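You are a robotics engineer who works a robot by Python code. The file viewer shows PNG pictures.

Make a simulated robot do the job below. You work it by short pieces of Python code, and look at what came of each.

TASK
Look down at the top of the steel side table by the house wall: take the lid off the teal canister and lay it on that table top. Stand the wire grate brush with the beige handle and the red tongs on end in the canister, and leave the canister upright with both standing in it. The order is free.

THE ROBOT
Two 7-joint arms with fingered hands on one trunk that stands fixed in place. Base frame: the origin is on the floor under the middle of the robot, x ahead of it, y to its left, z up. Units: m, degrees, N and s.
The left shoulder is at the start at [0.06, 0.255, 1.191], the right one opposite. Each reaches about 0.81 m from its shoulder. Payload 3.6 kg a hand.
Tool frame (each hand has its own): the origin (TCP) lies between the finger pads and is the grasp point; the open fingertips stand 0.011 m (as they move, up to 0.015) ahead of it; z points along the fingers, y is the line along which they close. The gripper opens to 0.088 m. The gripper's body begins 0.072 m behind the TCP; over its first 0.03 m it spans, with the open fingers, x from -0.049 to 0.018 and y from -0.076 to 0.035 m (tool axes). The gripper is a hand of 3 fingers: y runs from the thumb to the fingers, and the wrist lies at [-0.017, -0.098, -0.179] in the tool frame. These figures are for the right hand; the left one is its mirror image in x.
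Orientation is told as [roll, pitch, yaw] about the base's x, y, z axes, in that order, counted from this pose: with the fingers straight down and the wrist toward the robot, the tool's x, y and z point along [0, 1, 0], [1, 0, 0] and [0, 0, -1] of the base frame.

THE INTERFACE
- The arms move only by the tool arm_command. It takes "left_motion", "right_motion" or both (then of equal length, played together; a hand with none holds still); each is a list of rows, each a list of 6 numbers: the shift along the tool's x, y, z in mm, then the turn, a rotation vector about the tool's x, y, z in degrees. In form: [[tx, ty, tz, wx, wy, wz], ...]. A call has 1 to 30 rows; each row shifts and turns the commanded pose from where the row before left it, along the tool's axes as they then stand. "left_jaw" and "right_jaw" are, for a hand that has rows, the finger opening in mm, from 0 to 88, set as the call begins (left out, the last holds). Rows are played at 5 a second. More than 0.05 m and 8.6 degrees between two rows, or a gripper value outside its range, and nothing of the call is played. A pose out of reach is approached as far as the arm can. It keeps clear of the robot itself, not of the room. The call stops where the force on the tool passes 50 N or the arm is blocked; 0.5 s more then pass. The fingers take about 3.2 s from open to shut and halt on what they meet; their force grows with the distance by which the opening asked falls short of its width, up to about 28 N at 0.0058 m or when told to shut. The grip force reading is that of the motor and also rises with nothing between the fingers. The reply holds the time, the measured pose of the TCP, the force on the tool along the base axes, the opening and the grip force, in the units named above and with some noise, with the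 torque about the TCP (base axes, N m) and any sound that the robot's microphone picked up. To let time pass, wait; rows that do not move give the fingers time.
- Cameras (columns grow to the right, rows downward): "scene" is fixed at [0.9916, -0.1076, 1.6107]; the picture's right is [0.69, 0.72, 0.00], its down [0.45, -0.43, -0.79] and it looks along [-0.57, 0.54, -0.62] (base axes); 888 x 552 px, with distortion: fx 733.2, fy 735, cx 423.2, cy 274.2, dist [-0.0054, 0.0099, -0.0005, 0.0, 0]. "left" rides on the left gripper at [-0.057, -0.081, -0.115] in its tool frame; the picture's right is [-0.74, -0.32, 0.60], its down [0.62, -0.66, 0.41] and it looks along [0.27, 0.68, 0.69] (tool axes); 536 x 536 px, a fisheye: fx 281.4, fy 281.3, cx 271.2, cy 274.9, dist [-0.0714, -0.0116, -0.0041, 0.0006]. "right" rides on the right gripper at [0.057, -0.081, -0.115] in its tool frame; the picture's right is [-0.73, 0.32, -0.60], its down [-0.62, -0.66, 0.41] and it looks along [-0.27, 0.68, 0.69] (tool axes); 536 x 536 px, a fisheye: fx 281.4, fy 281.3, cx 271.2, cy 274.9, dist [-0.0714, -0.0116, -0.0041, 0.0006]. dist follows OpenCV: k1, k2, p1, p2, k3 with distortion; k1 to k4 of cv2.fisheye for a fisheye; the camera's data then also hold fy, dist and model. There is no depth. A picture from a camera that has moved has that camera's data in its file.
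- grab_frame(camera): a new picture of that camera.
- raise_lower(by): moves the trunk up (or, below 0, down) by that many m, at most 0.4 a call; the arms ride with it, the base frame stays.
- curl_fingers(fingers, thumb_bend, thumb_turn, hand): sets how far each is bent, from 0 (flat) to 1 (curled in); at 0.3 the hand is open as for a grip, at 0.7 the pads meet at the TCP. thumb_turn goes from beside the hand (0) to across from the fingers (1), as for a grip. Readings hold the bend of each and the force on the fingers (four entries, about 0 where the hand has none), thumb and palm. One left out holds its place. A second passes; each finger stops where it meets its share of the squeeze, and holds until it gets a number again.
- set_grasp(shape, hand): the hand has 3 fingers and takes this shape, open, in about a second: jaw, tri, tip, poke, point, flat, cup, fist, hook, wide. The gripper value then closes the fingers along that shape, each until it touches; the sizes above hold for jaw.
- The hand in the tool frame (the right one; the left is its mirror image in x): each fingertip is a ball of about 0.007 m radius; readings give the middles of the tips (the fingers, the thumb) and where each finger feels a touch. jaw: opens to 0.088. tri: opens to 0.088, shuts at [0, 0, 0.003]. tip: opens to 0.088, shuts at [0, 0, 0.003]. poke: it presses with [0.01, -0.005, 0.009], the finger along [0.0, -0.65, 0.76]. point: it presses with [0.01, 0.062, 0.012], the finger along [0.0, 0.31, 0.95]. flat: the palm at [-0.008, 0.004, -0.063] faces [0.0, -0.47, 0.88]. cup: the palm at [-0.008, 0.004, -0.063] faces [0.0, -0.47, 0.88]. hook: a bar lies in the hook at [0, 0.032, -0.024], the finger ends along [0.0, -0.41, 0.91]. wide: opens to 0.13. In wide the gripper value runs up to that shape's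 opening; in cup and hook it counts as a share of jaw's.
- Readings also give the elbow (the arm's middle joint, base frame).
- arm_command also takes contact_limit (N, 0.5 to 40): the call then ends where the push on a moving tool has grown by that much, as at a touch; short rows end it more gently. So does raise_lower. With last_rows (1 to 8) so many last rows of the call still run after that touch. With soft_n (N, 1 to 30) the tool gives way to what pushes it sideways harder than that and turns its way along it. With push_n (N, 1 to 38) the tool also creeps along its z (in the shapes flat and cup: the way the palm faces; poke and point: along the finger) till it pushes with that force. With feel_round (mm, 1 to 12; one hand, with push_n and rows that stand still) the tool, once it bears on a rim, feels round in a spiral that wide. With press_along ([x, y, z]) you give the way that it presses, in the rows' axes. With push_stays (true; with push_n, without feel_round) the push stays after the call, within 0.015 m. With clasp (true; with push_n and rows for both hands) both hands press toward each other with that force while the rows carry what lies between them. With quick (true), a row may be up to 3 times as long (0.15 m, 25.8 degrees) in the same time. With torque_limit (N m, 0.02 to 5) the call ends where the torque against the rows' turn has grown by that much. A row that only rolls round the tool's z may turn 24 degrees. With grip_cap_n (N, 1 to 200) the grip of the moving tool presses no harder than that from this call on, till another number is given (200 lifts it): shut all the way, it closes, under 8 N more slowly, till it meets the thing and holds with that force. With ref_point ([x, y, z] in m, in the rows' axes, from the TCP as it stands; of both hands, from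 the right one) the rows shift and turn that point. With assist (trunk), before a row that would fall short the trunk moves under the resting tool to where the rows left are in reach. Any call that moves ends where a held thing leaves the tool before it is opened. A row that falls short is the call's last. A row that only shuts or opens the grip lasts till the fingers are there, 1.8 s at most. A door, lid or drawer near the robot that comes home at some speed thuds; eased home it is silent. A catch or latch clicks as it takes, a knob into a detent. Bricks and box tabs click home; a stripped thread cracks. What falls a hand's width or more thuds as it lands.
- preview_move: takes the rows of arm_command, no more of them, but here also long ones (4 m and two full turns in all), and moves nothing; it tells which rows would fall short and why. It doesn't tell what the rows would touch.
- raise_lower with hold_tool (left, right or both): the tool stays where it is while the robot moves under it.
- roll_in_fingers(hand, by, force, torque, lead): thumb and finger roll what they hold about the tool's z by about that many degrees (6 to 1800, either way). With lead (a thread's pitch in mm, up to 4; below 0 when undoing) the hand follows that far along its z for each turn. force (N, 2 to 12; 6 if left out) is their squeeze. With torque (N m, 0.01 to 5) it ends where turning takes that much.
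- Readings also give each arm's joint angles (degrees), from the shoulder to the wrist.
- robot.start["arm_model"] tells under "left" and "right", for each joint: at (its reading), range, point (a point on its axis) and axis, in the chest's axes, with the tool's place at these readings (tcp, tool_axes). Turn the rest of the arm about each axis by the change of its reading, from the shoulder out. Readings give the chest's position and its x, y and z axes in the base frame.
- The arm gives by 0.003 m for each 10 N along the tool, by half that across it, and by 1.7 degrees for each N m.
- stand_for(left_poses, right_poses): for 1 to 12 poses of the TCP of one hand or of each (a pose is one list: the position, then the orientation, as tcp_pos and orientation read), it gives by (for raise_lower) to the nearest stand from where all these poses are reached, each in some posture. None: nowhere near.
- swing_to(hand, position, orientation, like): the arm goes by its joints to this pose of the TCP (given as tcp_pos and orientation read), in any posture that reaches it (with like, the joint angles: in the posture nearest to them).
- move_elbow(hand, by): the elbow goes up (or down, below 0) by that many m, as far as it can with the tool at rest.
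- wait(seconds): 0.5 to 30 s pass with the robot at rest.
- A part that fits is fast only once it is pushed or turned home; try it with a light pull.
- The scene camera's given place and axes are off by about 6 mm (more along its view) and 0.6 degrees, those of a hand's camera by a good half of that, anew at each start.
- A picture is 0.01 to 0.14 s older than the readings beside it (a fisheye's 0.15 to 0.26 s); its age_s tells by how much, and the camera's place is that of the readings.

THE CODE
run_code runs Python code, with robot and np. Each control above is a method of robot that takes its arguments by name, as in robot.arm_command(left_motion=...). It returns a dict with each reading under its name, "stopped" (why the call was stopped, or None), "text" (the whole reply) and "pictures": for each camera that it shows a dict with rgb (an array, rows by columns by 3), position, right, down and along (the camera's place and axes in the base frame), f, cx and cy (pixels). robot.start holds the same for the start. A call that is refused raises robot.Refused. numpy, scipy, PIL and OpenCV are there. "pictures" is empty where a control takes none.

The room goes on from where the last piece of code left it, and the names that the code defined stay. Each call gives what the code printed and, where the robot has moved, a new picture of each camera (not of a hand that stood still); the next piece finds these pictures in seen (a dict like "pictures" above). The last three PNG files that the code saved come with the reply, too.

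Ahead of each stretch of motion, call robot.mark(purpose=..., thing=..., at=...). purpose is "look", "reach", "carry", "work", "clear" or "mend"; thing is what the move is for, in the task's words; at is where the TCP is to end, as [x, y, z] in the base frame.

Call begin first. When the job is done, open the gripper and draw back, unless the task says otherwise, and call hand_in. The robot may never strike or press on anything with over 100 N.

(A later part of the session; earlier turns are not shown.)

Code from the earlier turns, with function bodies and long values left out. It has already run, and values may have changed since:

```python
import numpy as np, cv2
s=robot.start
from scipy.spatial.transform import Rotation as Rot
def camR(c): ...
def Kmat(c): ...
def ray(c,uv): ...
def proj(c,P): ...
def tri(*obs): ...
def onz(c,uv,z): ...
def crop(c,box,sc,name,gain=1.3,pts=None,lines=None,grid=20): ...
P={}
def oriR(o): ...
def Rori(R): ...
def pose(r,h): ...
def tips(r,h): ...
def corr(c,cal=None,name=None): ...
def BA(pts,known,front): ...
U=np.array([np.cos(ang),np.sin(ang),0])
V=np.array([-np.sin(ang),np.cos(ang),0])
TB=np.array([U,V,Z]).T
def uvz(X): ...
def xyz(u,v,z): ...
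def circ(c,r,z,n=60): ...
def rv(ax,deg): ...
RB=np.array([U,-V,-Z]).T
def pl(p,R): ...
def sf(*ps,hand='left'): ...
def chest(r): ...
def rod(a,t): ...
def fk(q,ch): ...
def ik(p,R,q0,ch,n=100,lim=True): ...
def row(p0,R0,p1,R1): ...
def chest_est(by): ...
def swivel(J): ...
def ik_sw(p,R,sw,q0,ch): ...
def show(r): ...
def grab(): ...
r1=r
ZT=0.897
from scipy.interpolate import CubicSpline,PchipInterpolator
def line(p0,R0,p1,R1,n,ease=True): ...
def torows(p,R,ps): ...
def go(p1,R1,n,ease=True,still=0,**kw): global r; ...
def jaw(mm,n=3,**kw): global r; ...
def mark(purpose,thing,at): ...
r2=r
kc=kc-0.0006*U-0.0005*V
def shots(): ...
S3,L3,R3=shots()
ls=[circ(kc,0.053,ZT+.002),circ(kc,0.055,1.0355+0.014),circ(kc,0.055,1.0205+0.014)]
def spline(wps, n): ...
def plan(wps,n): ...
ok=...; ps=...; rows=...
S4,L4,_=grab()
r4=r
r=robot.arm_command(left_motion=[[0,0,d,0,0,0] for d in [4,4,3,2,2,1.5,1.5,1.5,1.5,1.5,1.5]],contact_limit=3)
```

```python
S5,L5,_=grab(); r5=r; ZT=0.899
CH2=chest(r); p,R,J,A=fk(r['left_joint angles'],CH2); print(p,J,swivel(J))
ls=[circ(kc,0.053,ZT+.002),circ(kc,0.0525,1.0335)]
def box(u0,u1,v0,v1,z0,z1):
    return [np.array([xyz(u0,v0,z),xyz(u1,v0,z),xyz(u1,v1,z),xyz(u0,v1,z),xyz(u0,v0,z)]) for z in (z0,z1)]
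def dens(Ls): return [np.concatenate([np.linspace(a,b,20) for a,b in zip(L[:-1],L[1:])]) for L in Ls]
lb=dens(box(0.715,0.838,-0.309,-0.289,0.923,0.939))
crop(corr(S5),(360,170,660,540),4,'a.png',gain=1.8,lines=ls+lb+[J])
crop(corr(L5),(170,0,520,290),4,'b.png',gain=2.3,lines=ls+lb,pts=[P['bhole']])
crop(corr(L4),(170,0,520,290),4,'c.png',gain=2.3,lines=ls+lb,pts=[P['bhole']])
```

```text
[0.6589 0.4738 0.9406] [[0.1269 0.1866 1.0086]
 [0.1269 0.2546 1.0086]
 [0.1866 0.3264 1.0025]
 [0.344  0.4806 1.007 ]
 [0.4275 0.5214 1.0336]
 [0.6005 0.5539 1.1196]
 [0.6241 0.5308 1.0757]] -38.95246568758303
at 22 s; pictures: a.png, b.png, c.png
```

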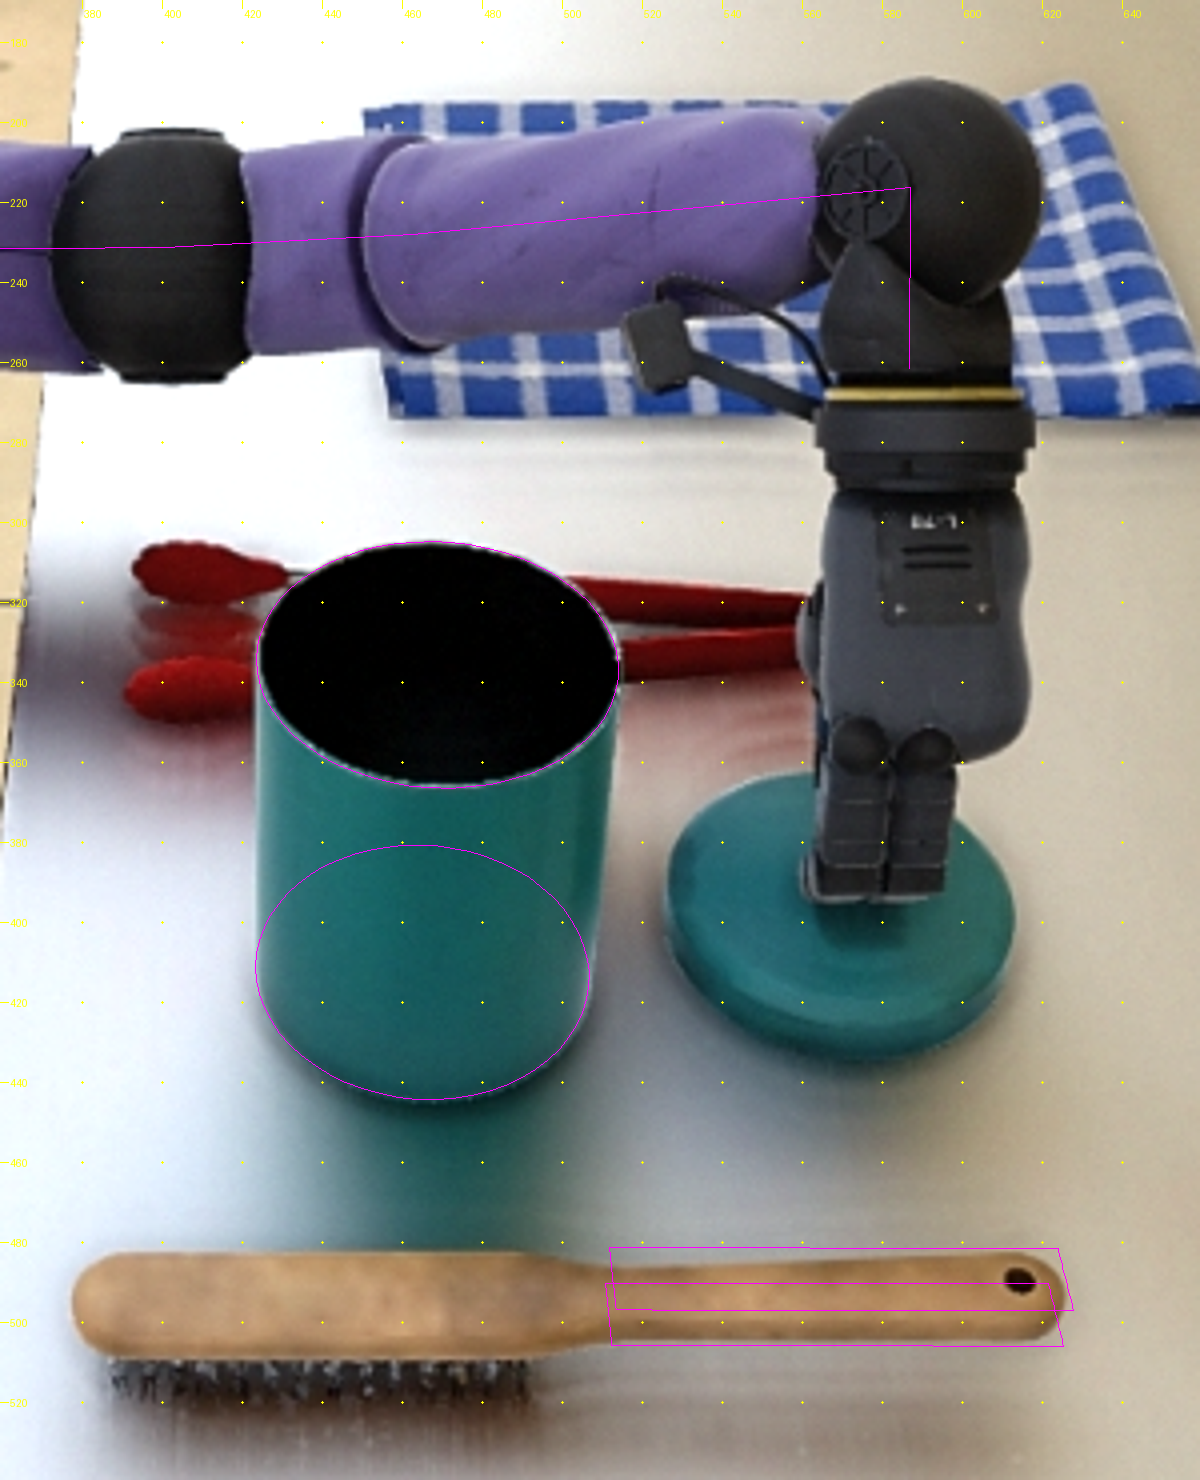

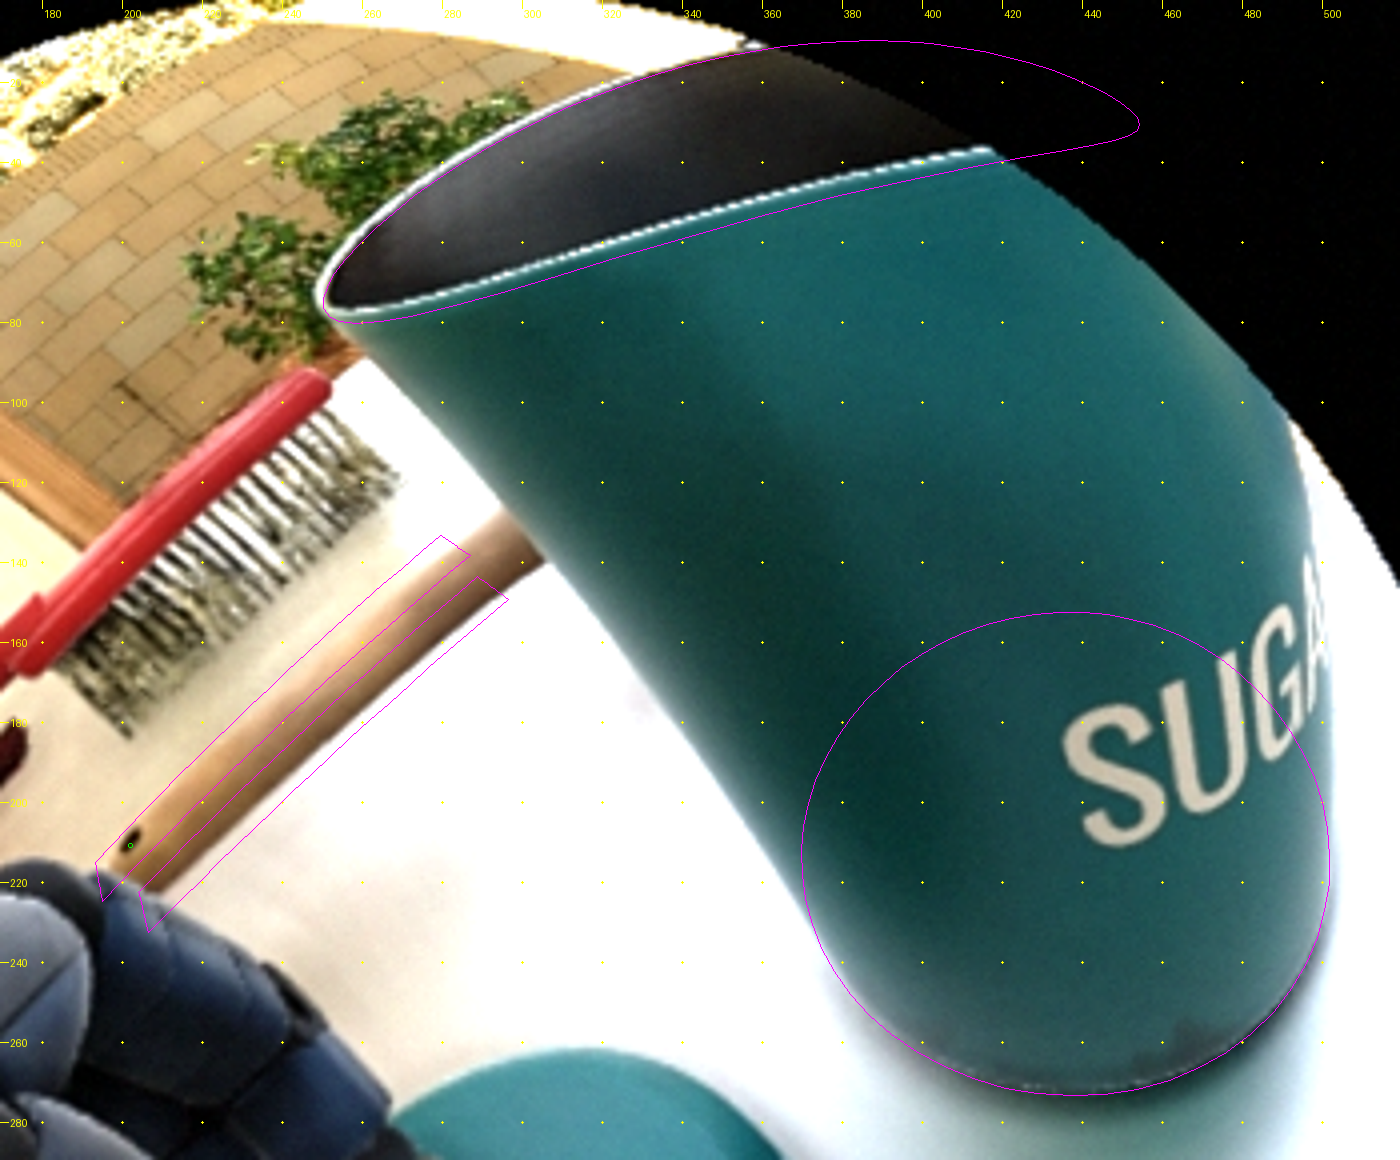

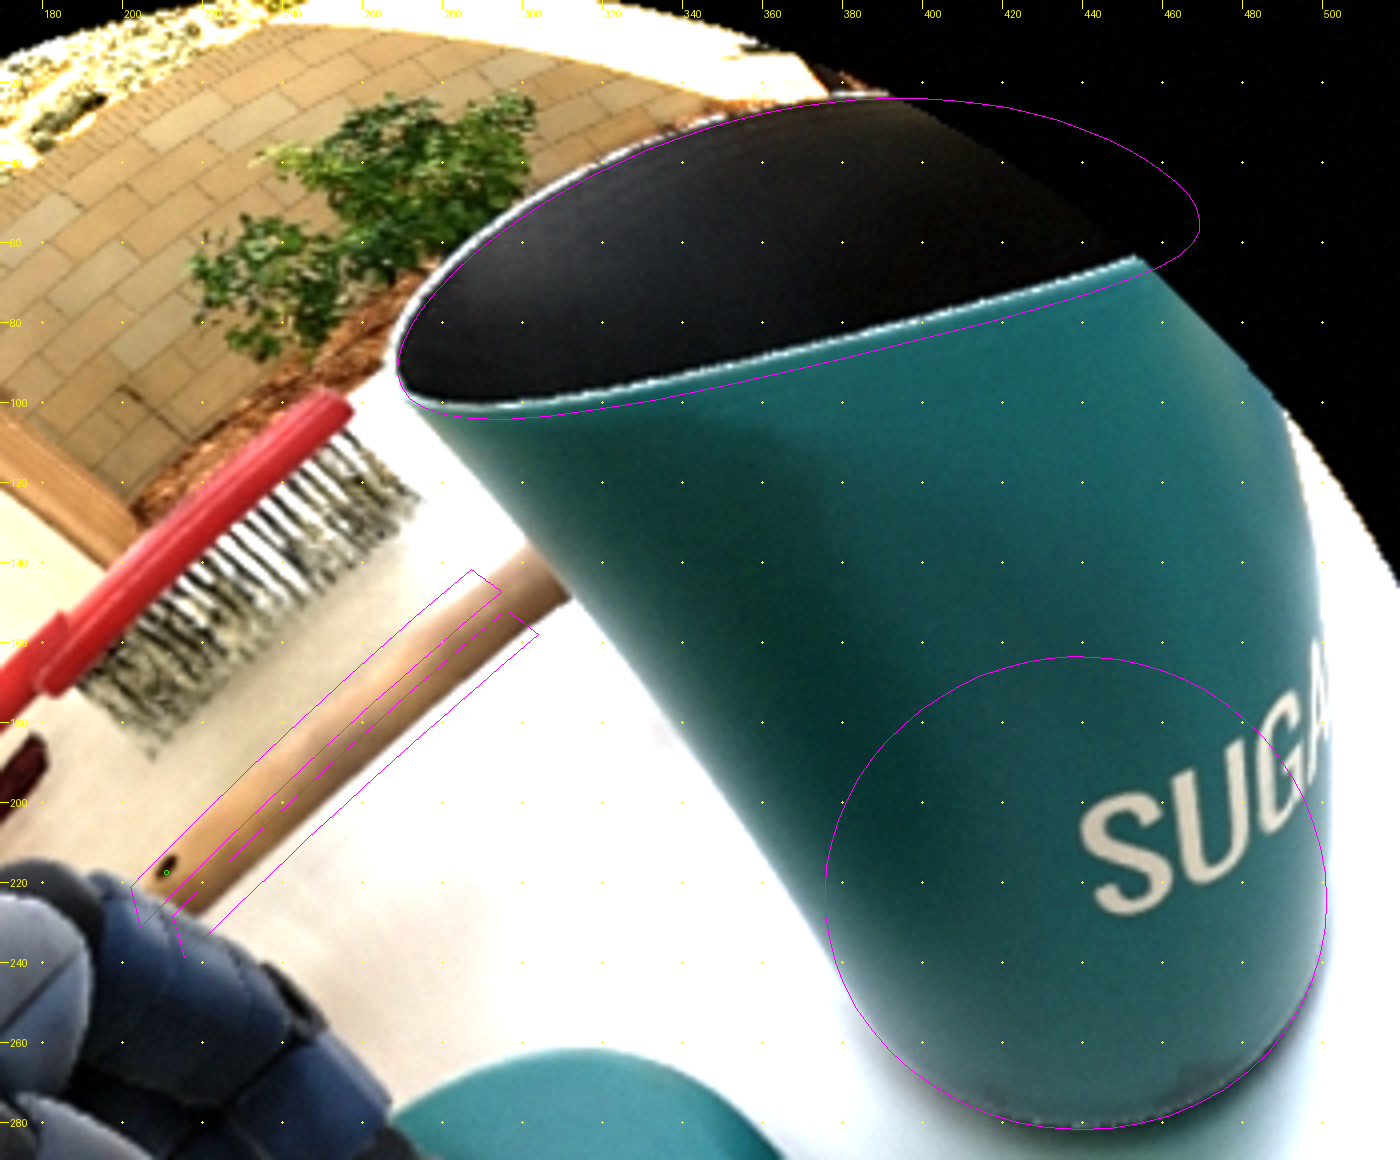

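```python
ZR=1.035; CC=np.array([0.5813,0.368,0])
def dcan(X):
    X=np.atleast_2d(X); a=np.linalg.norm(X[:,:2]-CC[:2],axis=1)-0.053; b=X[:,2]-ZR
    return np.where((a<0)&(b<0),np.maximum(a,b),np.hypot(np.maximum(a,0),np.maximum(b,0)))
CAMT=np.array([-0.057,-0.081,-0.115])-0.01*np.array([0.27,0.68,0.69])
HB=np.array([[x,y,z] for x in np.linspace(-0.021,0.049,4) for y in np.linspace(-0.076,0.035,5) for z in (-0.072,-0.102)])
# correct the model's tool offset from the readings so far
offs=[]
for rr in [s,r1,r2,r4,r5]:
    p,R,J,A=fk(rr['left_joint angles'],chest(rr)); offs.append(R.T@(np.array(rr['left_tcp_pos'])-p)); print(np.array(rr['left_tcp_pos'])-p,offs[-1],np.array(rr['left_elbow'])-J[3])
OFF=np.mean(offs,0)
def clear(p,R,J):
    t=np.linspace(0,1,20)[:,None]
    fa=(dcan(J[4]+(J[5]-J[4])*t)-(0.037-0.004*t[:,0])).min()
    wr=(dcan(J[5]+(J[6]-J[5])*1.6*t)-0.035).min()
    return np.round(np.array([fa,wr,dcan(p+R@CAMT)[0]-0.018,dcan(p+HB@R.T).min()])*1000)
qn=np.array(r['left_joint angles'])
for u,tl,rl in [(0.745,0,0),(0.755,0,0),(0.765,0,0),(0.745,5,0),(0.745,0,8),(0.755,0,5),(0.74,0,12),(0.755,0,8),(0.76,-5,10),(0.77,-8,12)]:
    R=rv(U,rl)@rv(V,tl)@RB; p=xyz(u,-0.299,0.933); out=[]
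    for sw in [-45,-20,0,20]:
        q,e,J=ik_sw(p-R@OFF,R,sw,qn,CH2); out.append(clear(p,R,J)[0])
    print(u,tl,rl,'reach',np.linalg.norm(J[5]-J[1]).round(3),'q4',q[3].round(),round(e,4),out,clear(p,R,J)[1:],J[5])
```

```text
[ 0.0042  0.0011 -0.0024] [0.0011 0.0042 0.0024] [0.0012 0.0003 0.001 ]
[ 0.0042  0.0018 -0.0022] [0.0042 0.0017 0.0022] [ 0.0013 -0.0025 -0.0007]
[ 0.0034  0.0014 -0.0013] [0.0034 0.0014 0.0013] [-0.0043 -0.001  -0.0003]
[ 0.0018 -0.0003 -0.0024] [0.0011 0.0015 0.0024] [-0.0008  0.0014  0.0005]
[ 0.0035  0.0024 -0.0016] [0.0041 0.0008 0.0016] [-0.0011  0.0006  0.0002]
0.745 0 0 reach 0.577 q4 45.0 0.0 [np.float64(-24.0), np.float64(2.0), np.float64(22.0), np.float64(39.0)] [39.  3. 34.] [0.6755 0.3993 1.1139]
0.755 0 0 reach 0.586 q4 39.0 0.0 [np.float64(-21.0), np.float64(2.0), np.float64(20.0), np.float64(36.0)] [46.  4. 41.] [0.6825 0.4064 1.1139]
0.765 0 0 reach 0.594 q4 31.0 0.0 [np.float64(-17.0), np.float64(2.0), np.float64(18.0), np.float64(32.0)] [53.  6. 48.] [0.6895 0.4135 1.1139]
0.745 5 0 reach 0.59 q4 35.0 0.0 [np.float64(-21.0), np.float64(1.0), np.float64(17.0), np.float64(33.0)] [46.  8. 38.] [0.6865 0.4104 1.112 ]
0.745 0 8 reach 0.593 q4 32.0 0.0 [np.float64(-17.0), np.float64(4.0), np.float64(22.0), np.float64(39.0)] [54. 21. 43.] [0.694  0.3809 1.1261]
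0.755 0 5 reach 0.595 q4 30.0 0.0 [np.float64(-16.0), np.float64(4.0), np.float64(20.0), np.float64(35.0)] [55. 15. 45.] [0.694  0.395  1.1219]
0.74 0 12 reach 0.597 q4 27.0 0.0 [np.float64(-11.0), np.float64(7.0), np.float64(23.0), np.float64(38.0)] [59. 30. 45.] [0.7002 0.3677 1.1307]
0.755 0 8 reach 0.601 q4 20.0 0.0 [np.float64(-6.0), np.float64(8.0), np.float64(20.0), np.float64(31.0)] [61. 22. 49.] [0.7011 0.388  1.1261]
0.76 -5 10 reach 0.596 q4 28.0 0.0 [np.float64(-12.0), np.float64(6.0), np.float64(23.0), np.float64(38.0)] [61. 21. 50.] [0.6984 0.3755 1.129 ]
0.77 -8 12 reach 0.601 q4 21.0 0.0 [np.float64(-4.0), np.float64(10.0), np.float64(22.0), np.float64(34.0)] [66. 24. 56.] [0.7035 0.371  1.1309]
at 22 s; pictures: none, as the robot has not moved
```

```python
q=np.array([109.3, 53.1, -43.3, 78.9, 93.6, -103.2, -15.4]); print(swivel(fk(q,CH2)[2]))
for p,R in ps: q,e,J=ik(p-R@OFF,R,q,CH2)
print('minnorm',q,swivel(J),'real',r4['left_joint angles'],swivel(fk(r4['left_joint angles'],CH2)[2]))
for rr in [r1,r2,r4,r5]: print(swivel(fk(rr['left_joint angles'],chest(rr))[2]))
RG=rv(U,6)@RB; pg=xyz(0.743,-0.299,0.933)
pa=xyz(0.80,-0.137,0.977); qA,e,J=ik(pa-RB@OFF,RB,qn,CH2)
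pb=pg+[0,0,0.04]; qB,e,J=ik_sw(pb-RG@OFF,RG,25,qn,CH2); print(qA,qB,e)
for t in np.linspace(0,1,11):
    p,R,J,A=fk(qA+(qB-qA)*t,CH2);p=p+R@OFF;print(uvz(p),Rori(R).round(1),round(swivel(J)),clear(p,R,J))
q=qB
for dz in [0.03,0.02,0.01,0]:
    p=pg+[0,0,dz];q,e,J=ik(p-RG@OFF,RG,q,CH2);print(q.round(),swivel(J),clear(p,RG,J))
```

```text
-41.617735374559196
minnorm [102.2948  49.7444 -46.3344  47.3399  87.8977 -93.4506 -47.724 ] -39.30500124471454 real [102.7, 49.4, -46.0, 46.9, 87.3, -93.6, -48.0] -39.90812340805297
-51.30601102842785
-40.66533758929273
-39.90812340805297
-38.95246568758303
[106.5118  47.9006 -46.1971  44.3857  86.1238 -96.3442 -47.579 ] [ 128.4883   24.3675 -120.722    28.2318  139.531   -76.2364  -45.3168] 1.614896171986625e-10
[ 0.7999 -0.137   0.977 ] [  0.    0.  -44.7] -42 [108.  82.  79.  58.]
[ 0.7876 -0.1653  0.9708] [ -1.3   0.6 -47.1] -36 [88. 63. 59. 47.]
[ 0.7756 -0.1904  0.9652] [ -2.5   1.3 -49. ] -30 [70. 50. 44. 37.]
[ 0.7646 -0.2123  0.9604] [ -3.5   2.  -50.2] -23 [56. 41. 36. 30.]
[ 0.7551 -0.2312  0.9566] [ -4.3   2.7 -50.9] -17 [46. 37. 34. 24.]
[ 0.7475 -0.2475  0.9541] [ -4.7   3.5 -51.1] -10 [41. 37. 33. 20.]
[ 0.742  -0.2614  0.9532] [ -4.7   4.3 -50.7] -3 [40. 40. 33. 20.]
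[ 0.7389 -0.2733  0.9543] [ -4.3   5.  -49.8] 4 [43. 45. 34. 24.]
[ 0.7381 -0.2833  0.9577] [ -3.4   5.6 -48.5] 11 [48. 51. 38. 28.]
[ 0.7395 -0.2918  0.9638] [ -1.9   5.9 -46.8] 18 [57. 58. 44. 35.]
[ 0.743 -0.299  0.973] [  0.    6.  -44.7] 25 [67. 67. 53. 43.]
[ 128.   26. -121.   31.  139.  -74.  -45.] 25.122779908955497 [63. 62. 43. 40.]
[ 128.   27. -121.   34.  139.  -72.  -44.] 25.263511911587305 [57. 57. 34. 39.]
[ 128.   28. -121.   36.  139.  -71.  -44.] 25.40809749441184 [52. 53. 25. 39.]
[ 127.   28. -122.   37.  139.  -69.  -44.] 25.576250160259967 [46. 49. 16. 39.]
at 22 s; pictures: none, as the robot has not moved
```

```python
pa=xyz(0.797,-0.148,1.005); pb=xyz(0.741,-0.294,0.987)
qA,e,J=ik(pa-RB@OFF,RB,qn,CH2); qB,e,J=ik_sw(pb-RG@OFF,RG,22,qn,CH2); print(qB,e)
zs=[(lambda o:(o[0]+o[1]@OFF)[2])(fk(qA+(qB-qA)*t,CH2)) for t in np.linspace(0,1,11)];print(np.array(zs))
mark('clear','lid of the teal canister',pa)
p,R=pose(r,'left')
rows=[[0]*6]*3+torows(p,R,spline([(p,R),(p+[0,0,0.025],R),(pa,RB)],8))
r=robot.arm_command(left_motion=rows,left_jaw=44);show(r)
if min(zs)>0.968 and r['stopped'] is None:
    mark('reach','wire grate brush with the beige handle',pg)
    r=robot.swing_to(hand='left',position=[float(a) for a in pb],orientation=[float(a) for a in Rori(RG)],like=[float(a) for a in qB]);show(r)
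    J=fk(r['left_joint angles'],chest(r))[2];print(swivel(J),clear(*pose(r,'left'),J))
```

```text
[ 129.4995   25.0865 -118.035    28.7213  136.7799  -77.9261  -44.2855] 2.888445080593873e-10
[1.005  1.0008 0.9965 0.9923 0.9884 0.9852 0.9827 0.9814 0.9815 0.9833 0.987 ]
stop None t 25.3 p [0.6642, 0.4622, 1.0031] uv [ 0.7957 -0.147   1.0031] o [0.2, -0.1, -45.2] 
 F [0.7, -0.7, -1.0] M [0.02, -0.02, 0.01] gap 0.0456 gf 0.1 [0.1, 0.1, 0.1, 0.1, 0.0, 0.1] 
 q [111.4, 44.2, -46.3, 39.6, 83.6, -98.6, -48.1] el [0.3571, 0.4581, 1.0536] chest [0.1106, 0.0015, 1.0126]
  ["left joints allow a turn about the tool's z of: [10.0, -160.0]"]
stop None t 28.1 p [0.7317, 0.3195, 0.986] uv [ 0.7418 -0.2954  0.986 ] o [0.0, 5.9, -45.0] 
 F [0.1, 0.0, 0.3] M [0.04, 0.0, -0.03] gap 0.0456 gf 0.0 [0.1, 0.0, 0.1, 0.0, 0.0, 0.0] 
 q [126.1, 24.4, -105.6, 25.1, 125.8, -81.2, -44.2] el [0.402, 0.3597, 1.1042] chest [0.1108, 0.0006, 1.015]
10.709848784393923 [68. 74. 64. 47.]
at 28 s; pictures: scene, left
```

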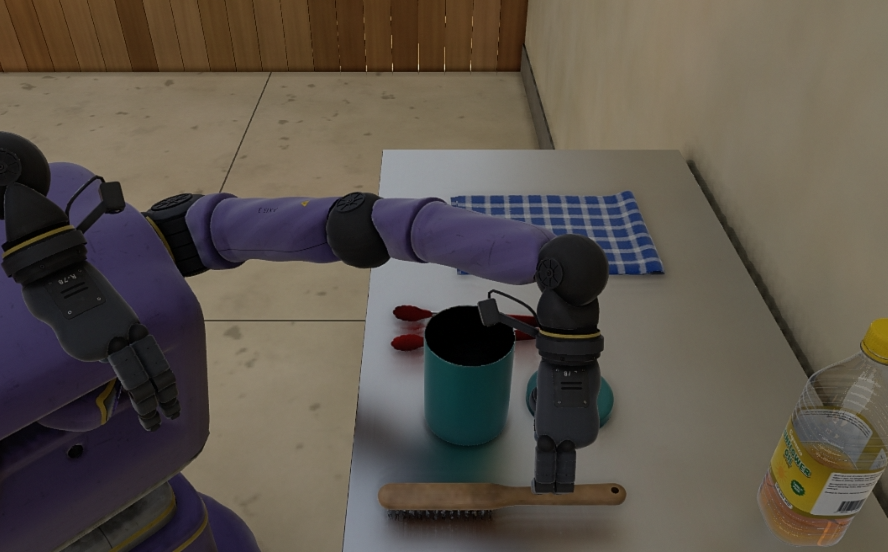

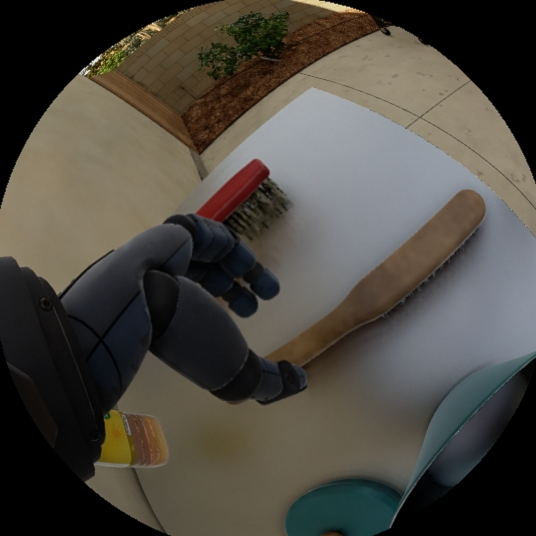

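```python
S6,L6,R6=shots(); r6=r
def tube(secs,n=24,ex=3.0):
    out=[]
    for u,v,z,w,h in secs:
        t=np.linspace(0,2*np.pi,n+1); c,s_=np.cos(t),np.sin(t)
        out.append(np.array([xyz(u,v+w/2*np.sign(a)*abs(a)**(2/ex),z+h/2*np.sign(b)*abs(b)**(2/ex)) for a,b in zip(c,s_)]))
    return out
bs=[(0.585,-0.299,0.9285,0.027,0.013),(0.63,-0.299,0.9285,0.027,0.013),(0.68,-0.299,0.9285,0.027,0.013),(0.725,-0.299,0.929,0.017,0.014),(0.745,-0.299,0.9295,0.017,0.014),(0.78,-0.299,0.930,0.018,0.015),(0.82,-0.299,0.9315,0.019,0.016)]
lb=tube(bs)
crop(corr(L6),(220,160,520,420),5,'a.png',gain=2,lines=lb+[circ(CC,0.0525,ZR)],pts=tips(r,'left'))
crop(corr(S6),(360,440,660,540),5,'b.png',gain=1.6,lines=lb,pts=tips(r,'left'))
crop(corr(R6),(70,70,190,230),7,'c.png',gain=2,lines=lb,pts=tips(r,'left'))
```

```text
at 28 s; pictures: a.png, b.png, c.png
```

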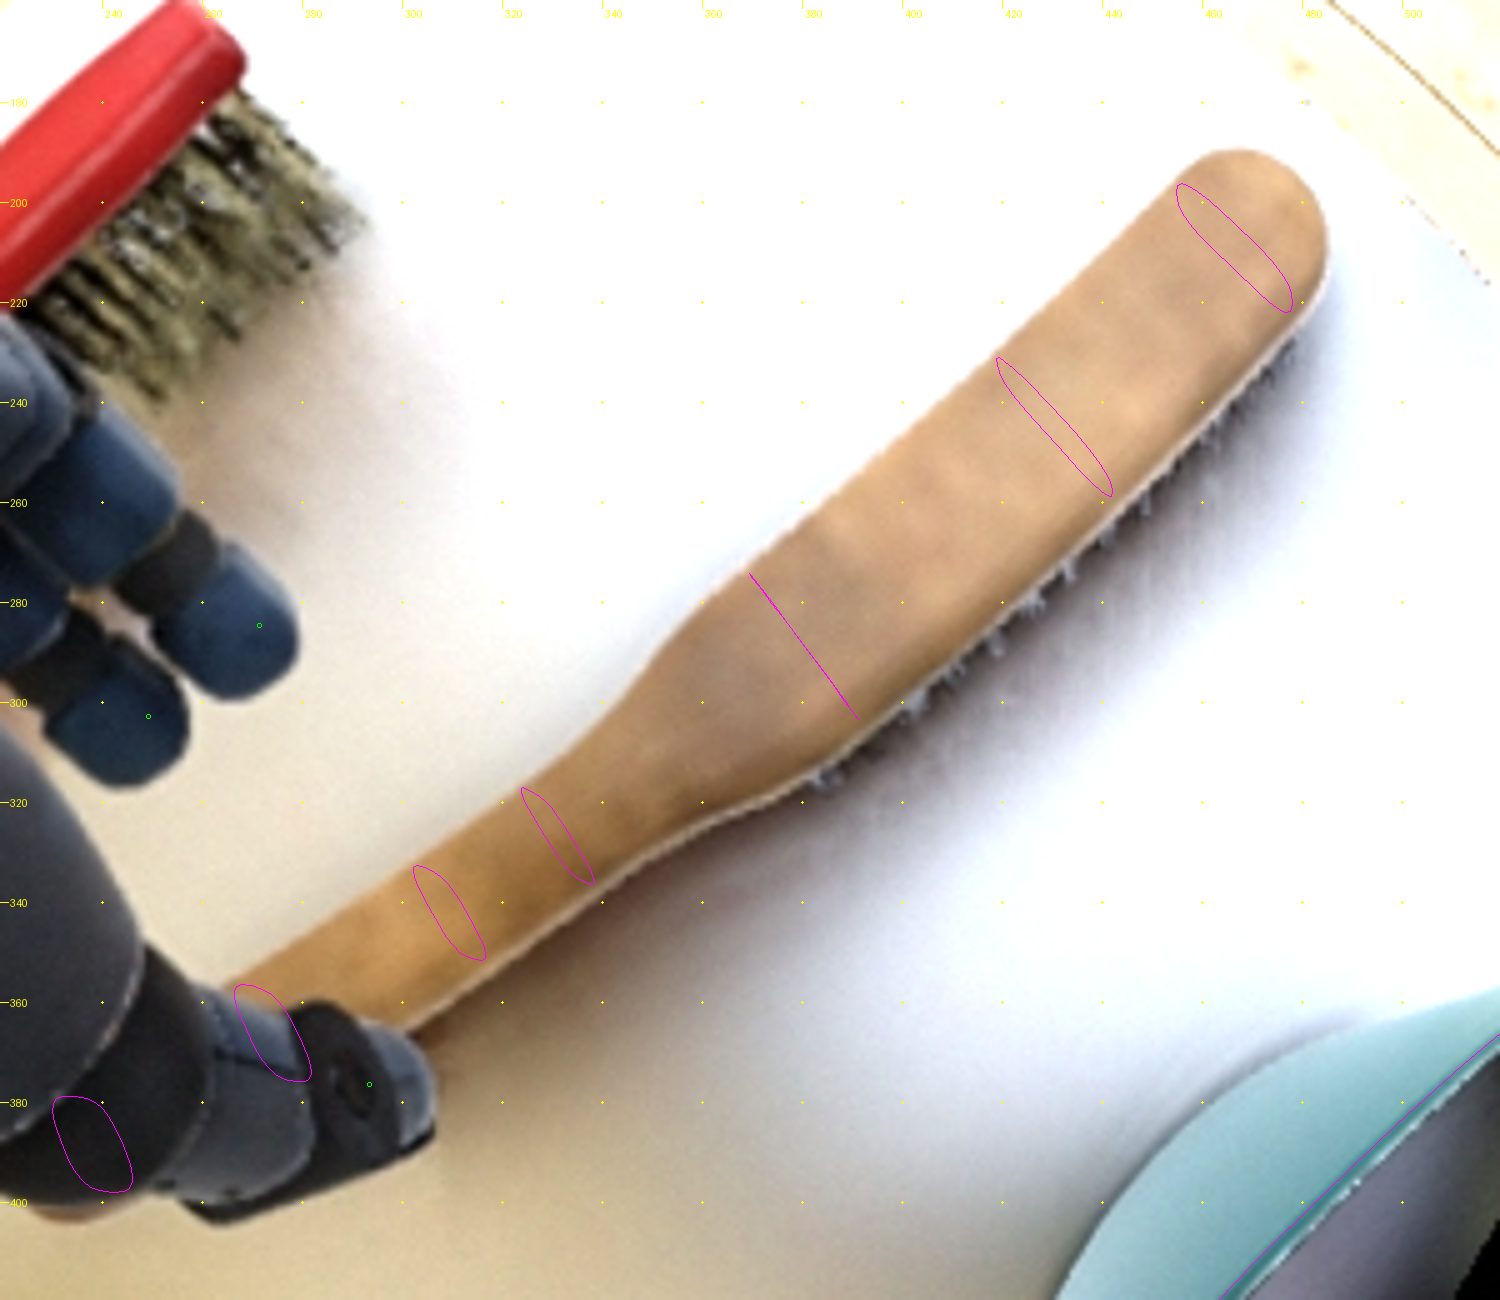

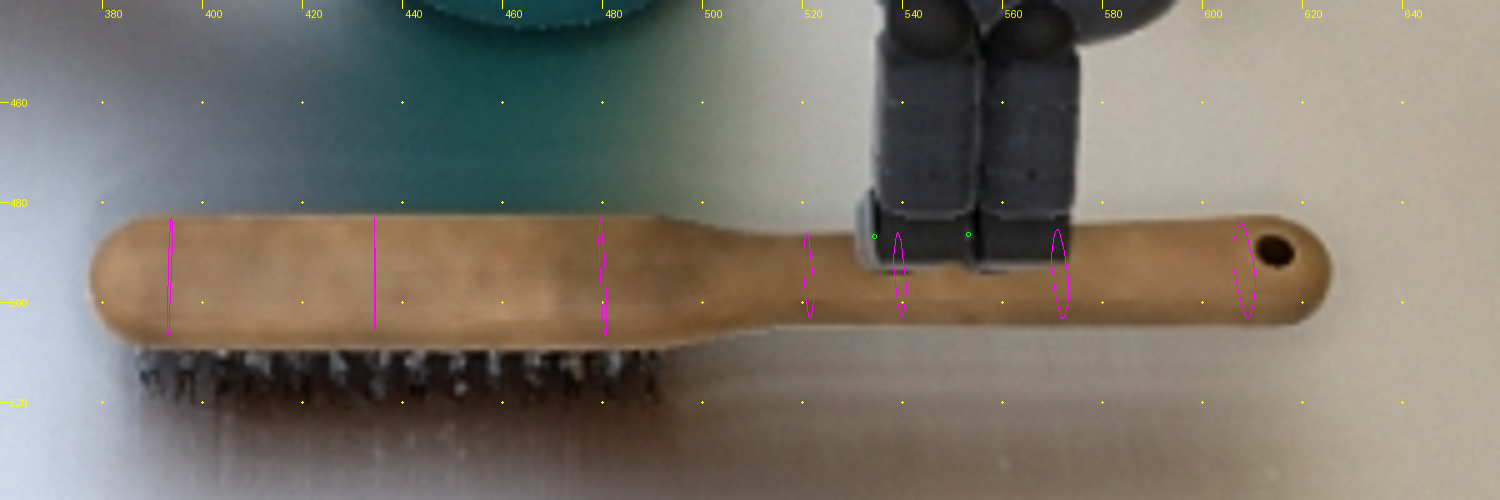

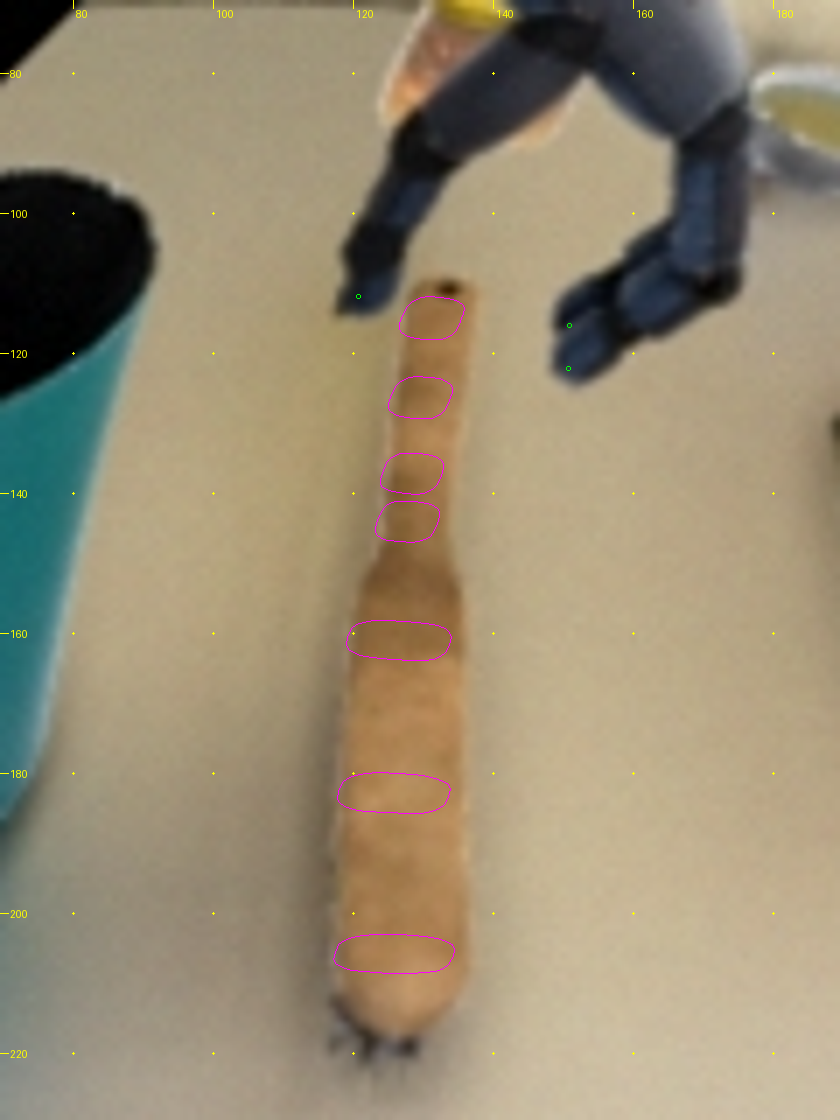

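```python
pg=xyz(0.744,-0.3003,0.932)
# rows count from the commanded pose
rows=torows(pb,RG,line(pb,RG,pg,RG,11))
r=robot.arm_command(left_motion=rows,contact_limit=5,left_jaw=38);show(r)
J=fk(r['left_joint angles'],chest(r))[2];print(swivel(J),clear(*pose(r,'left'),J))
S7,L7,R7=shots(); r7=r
crop(corr(L7),(200,120,520,420),4,'a.png',gain=2,lines=lb,pts=tips(r,'left'))
crop(corr(R7),(70,70,190,230),7,'c.png',gain=2,lines=lb,pts=tips(r,'left'))
print(uvz(tips(r,'left')))
```

```text
stop None t 31.1 p [0.738, 0.3189, 0.9322] uv [ 0.7458 -0.3003  0.9322] o [0.0, 5.9, -45.0] 
 F [0.3, 0.2, 1.4] M [0.02, 0.0, 0.0] gap 0.0368 gf 0.1 [0.1, 0.0, 0.0, 0.0, 0.0, 0.1] 
 q [123.3, 28.8, -109.4, 35.3, 127.9, -72.4, -42.2] el [0.3996, 0.3804, 1.0864] chest [0.1114, -0.0002, 1.0125]
  ["left joints allow a turn about the tool's z of: [0.0, -120.0]"]
14.787436964097706 [35. 53. 16. 42.]
[[ 0.7357 -0.3257  0.9259]
 [ 0.7555 -0.3256  0.9264]
 [ 0.7461 -0.2735  0.9333]]
at 31 s; pictures: scene, left, a.png, c.png
```

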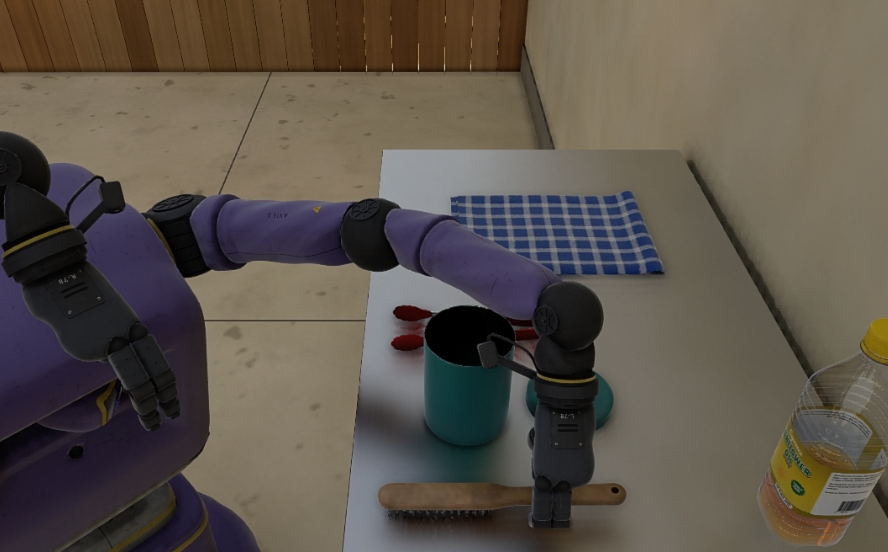

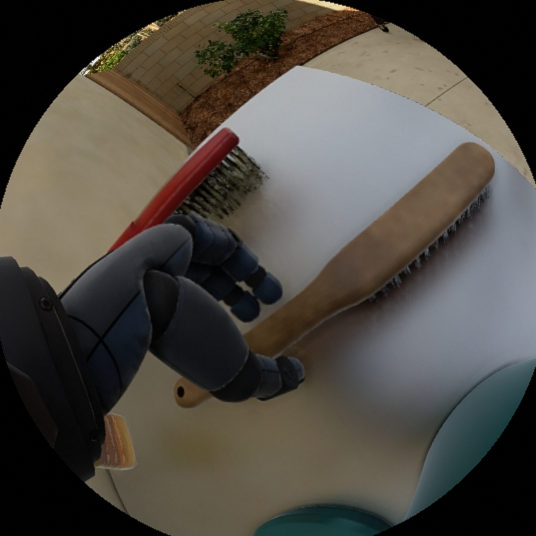

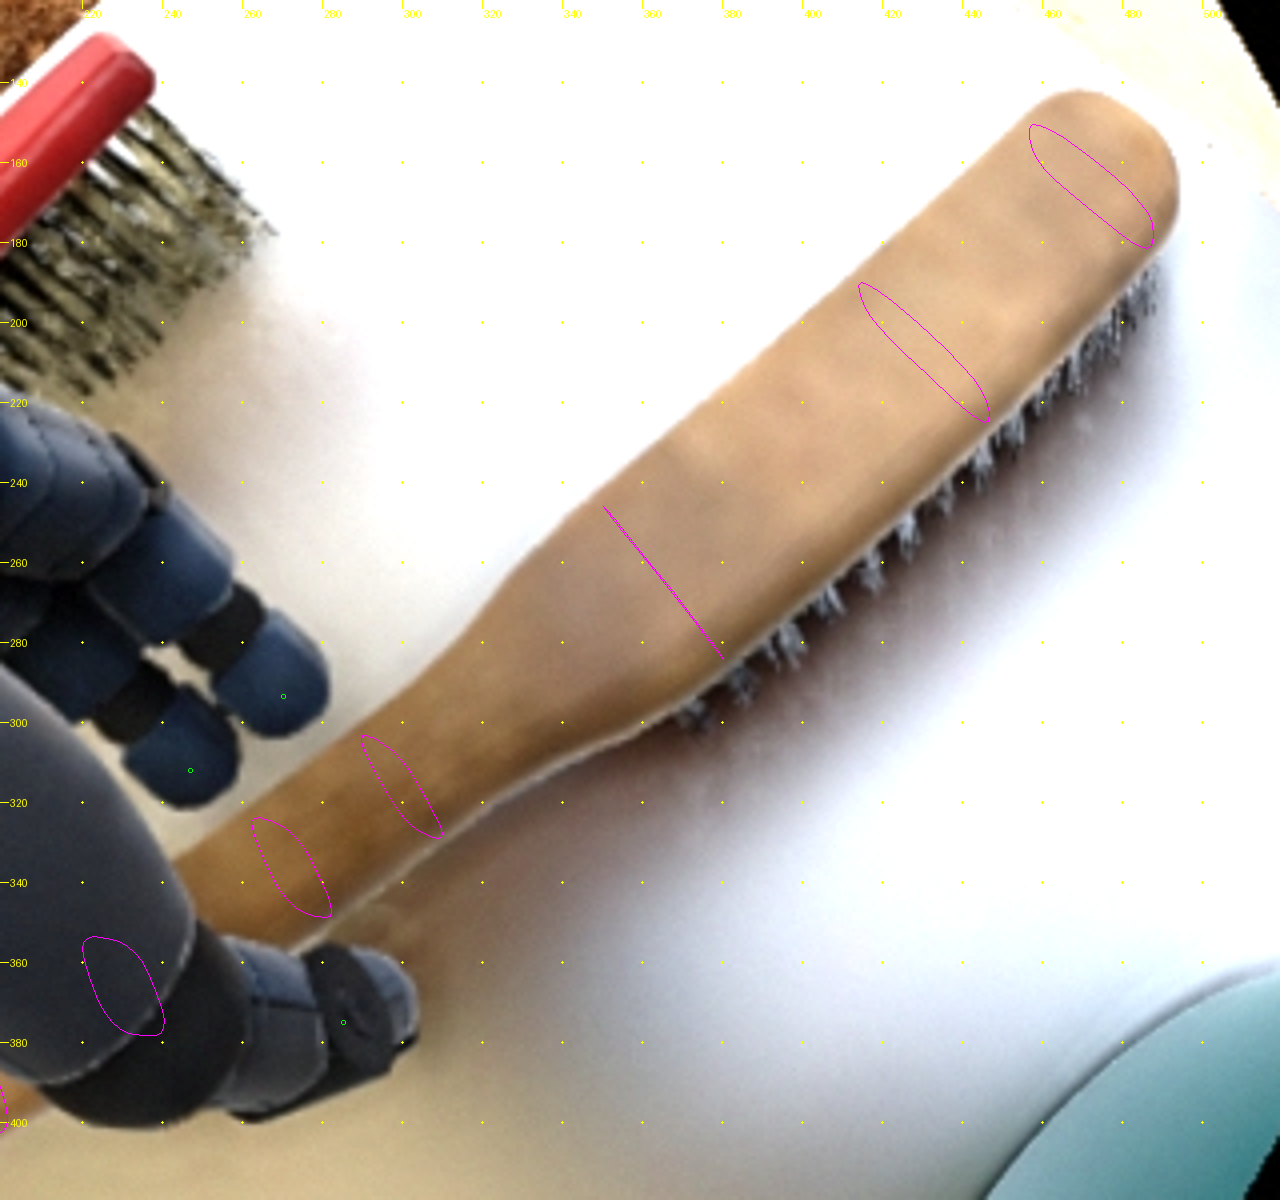

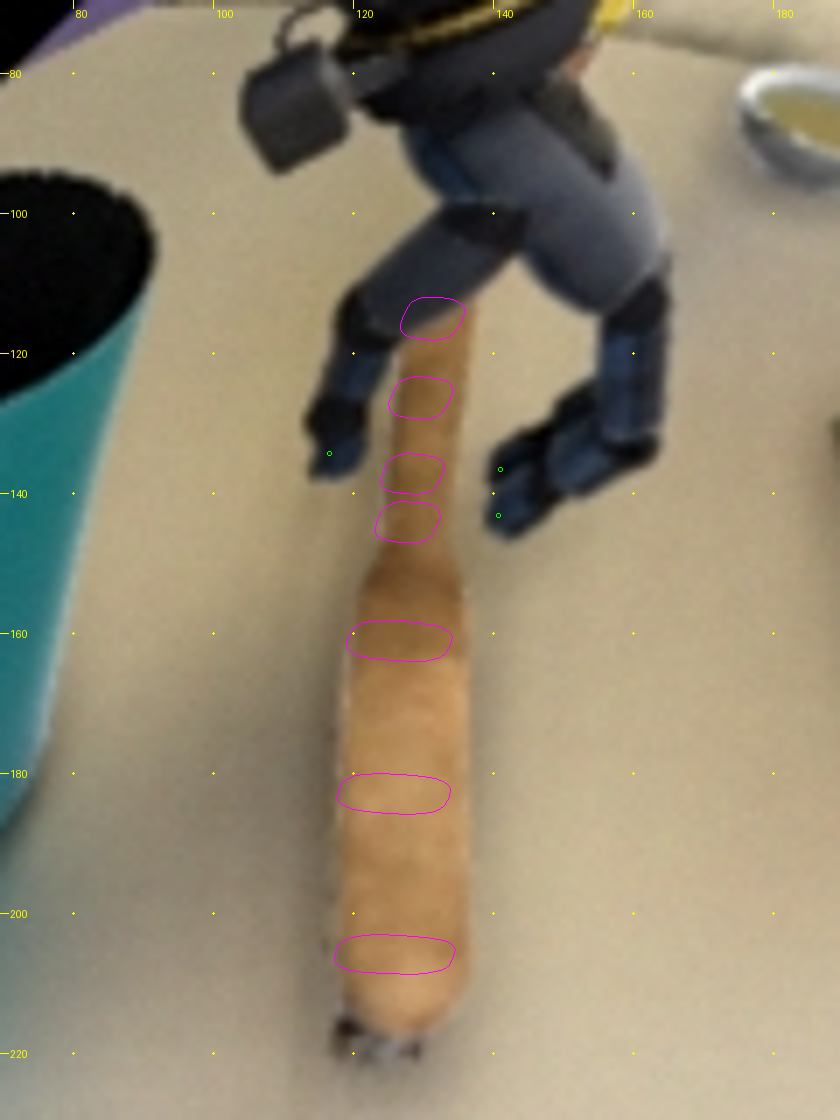

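```python
jaw(0,n=1,grip_cap_n=200);print(r.get('left_touch'))
S8,L8,R8=shots(); r8=r
crop(corr(L8),(160,120,520,420),4,'a.png',gain=2,lines=lb,pts=tips(r,'left'))
crop(corr(R8),(70,70,190,230),7,'c.png',gain=2,lines=lb,pts=tips(r,'left'))
```

```text
stop None t 33.4 p [0.7363, 0.3165, 0.9326] uv [ 0.7429 -0.3007  0.9326] o [0.0, 5.9, -45.0] 
 F [1.2, 0.8, 0.5] M [-0.01, -0.01, -0.02] gap 0.0119 gf 28.2 [14.0, 14.5, 0.1, 0.0, 28.7, 0.1] 
 q [123.4, 29.1, -109.4, 36.0, 127.8, -72.1, -41.9] el [0.4029, 0.3843, 1.0873] chest [0.1114, -0.0002, 1.0125]
  ["left joints allow a turn about the tool's z of: [0.0, -120.0]"]
[[-0.0097, 0.0133, 0.0031], [0.01, 0.0129, 0.0028], [-0.0007, -0.016, 0.0019]]
[[-0.01, 0.0089, 0.0042], [0.0101, 0.009, 0.0039], [0.0003, -0.011, 0.0012]]
at 33 s; pictures: scene, left, a.png, c.png
```

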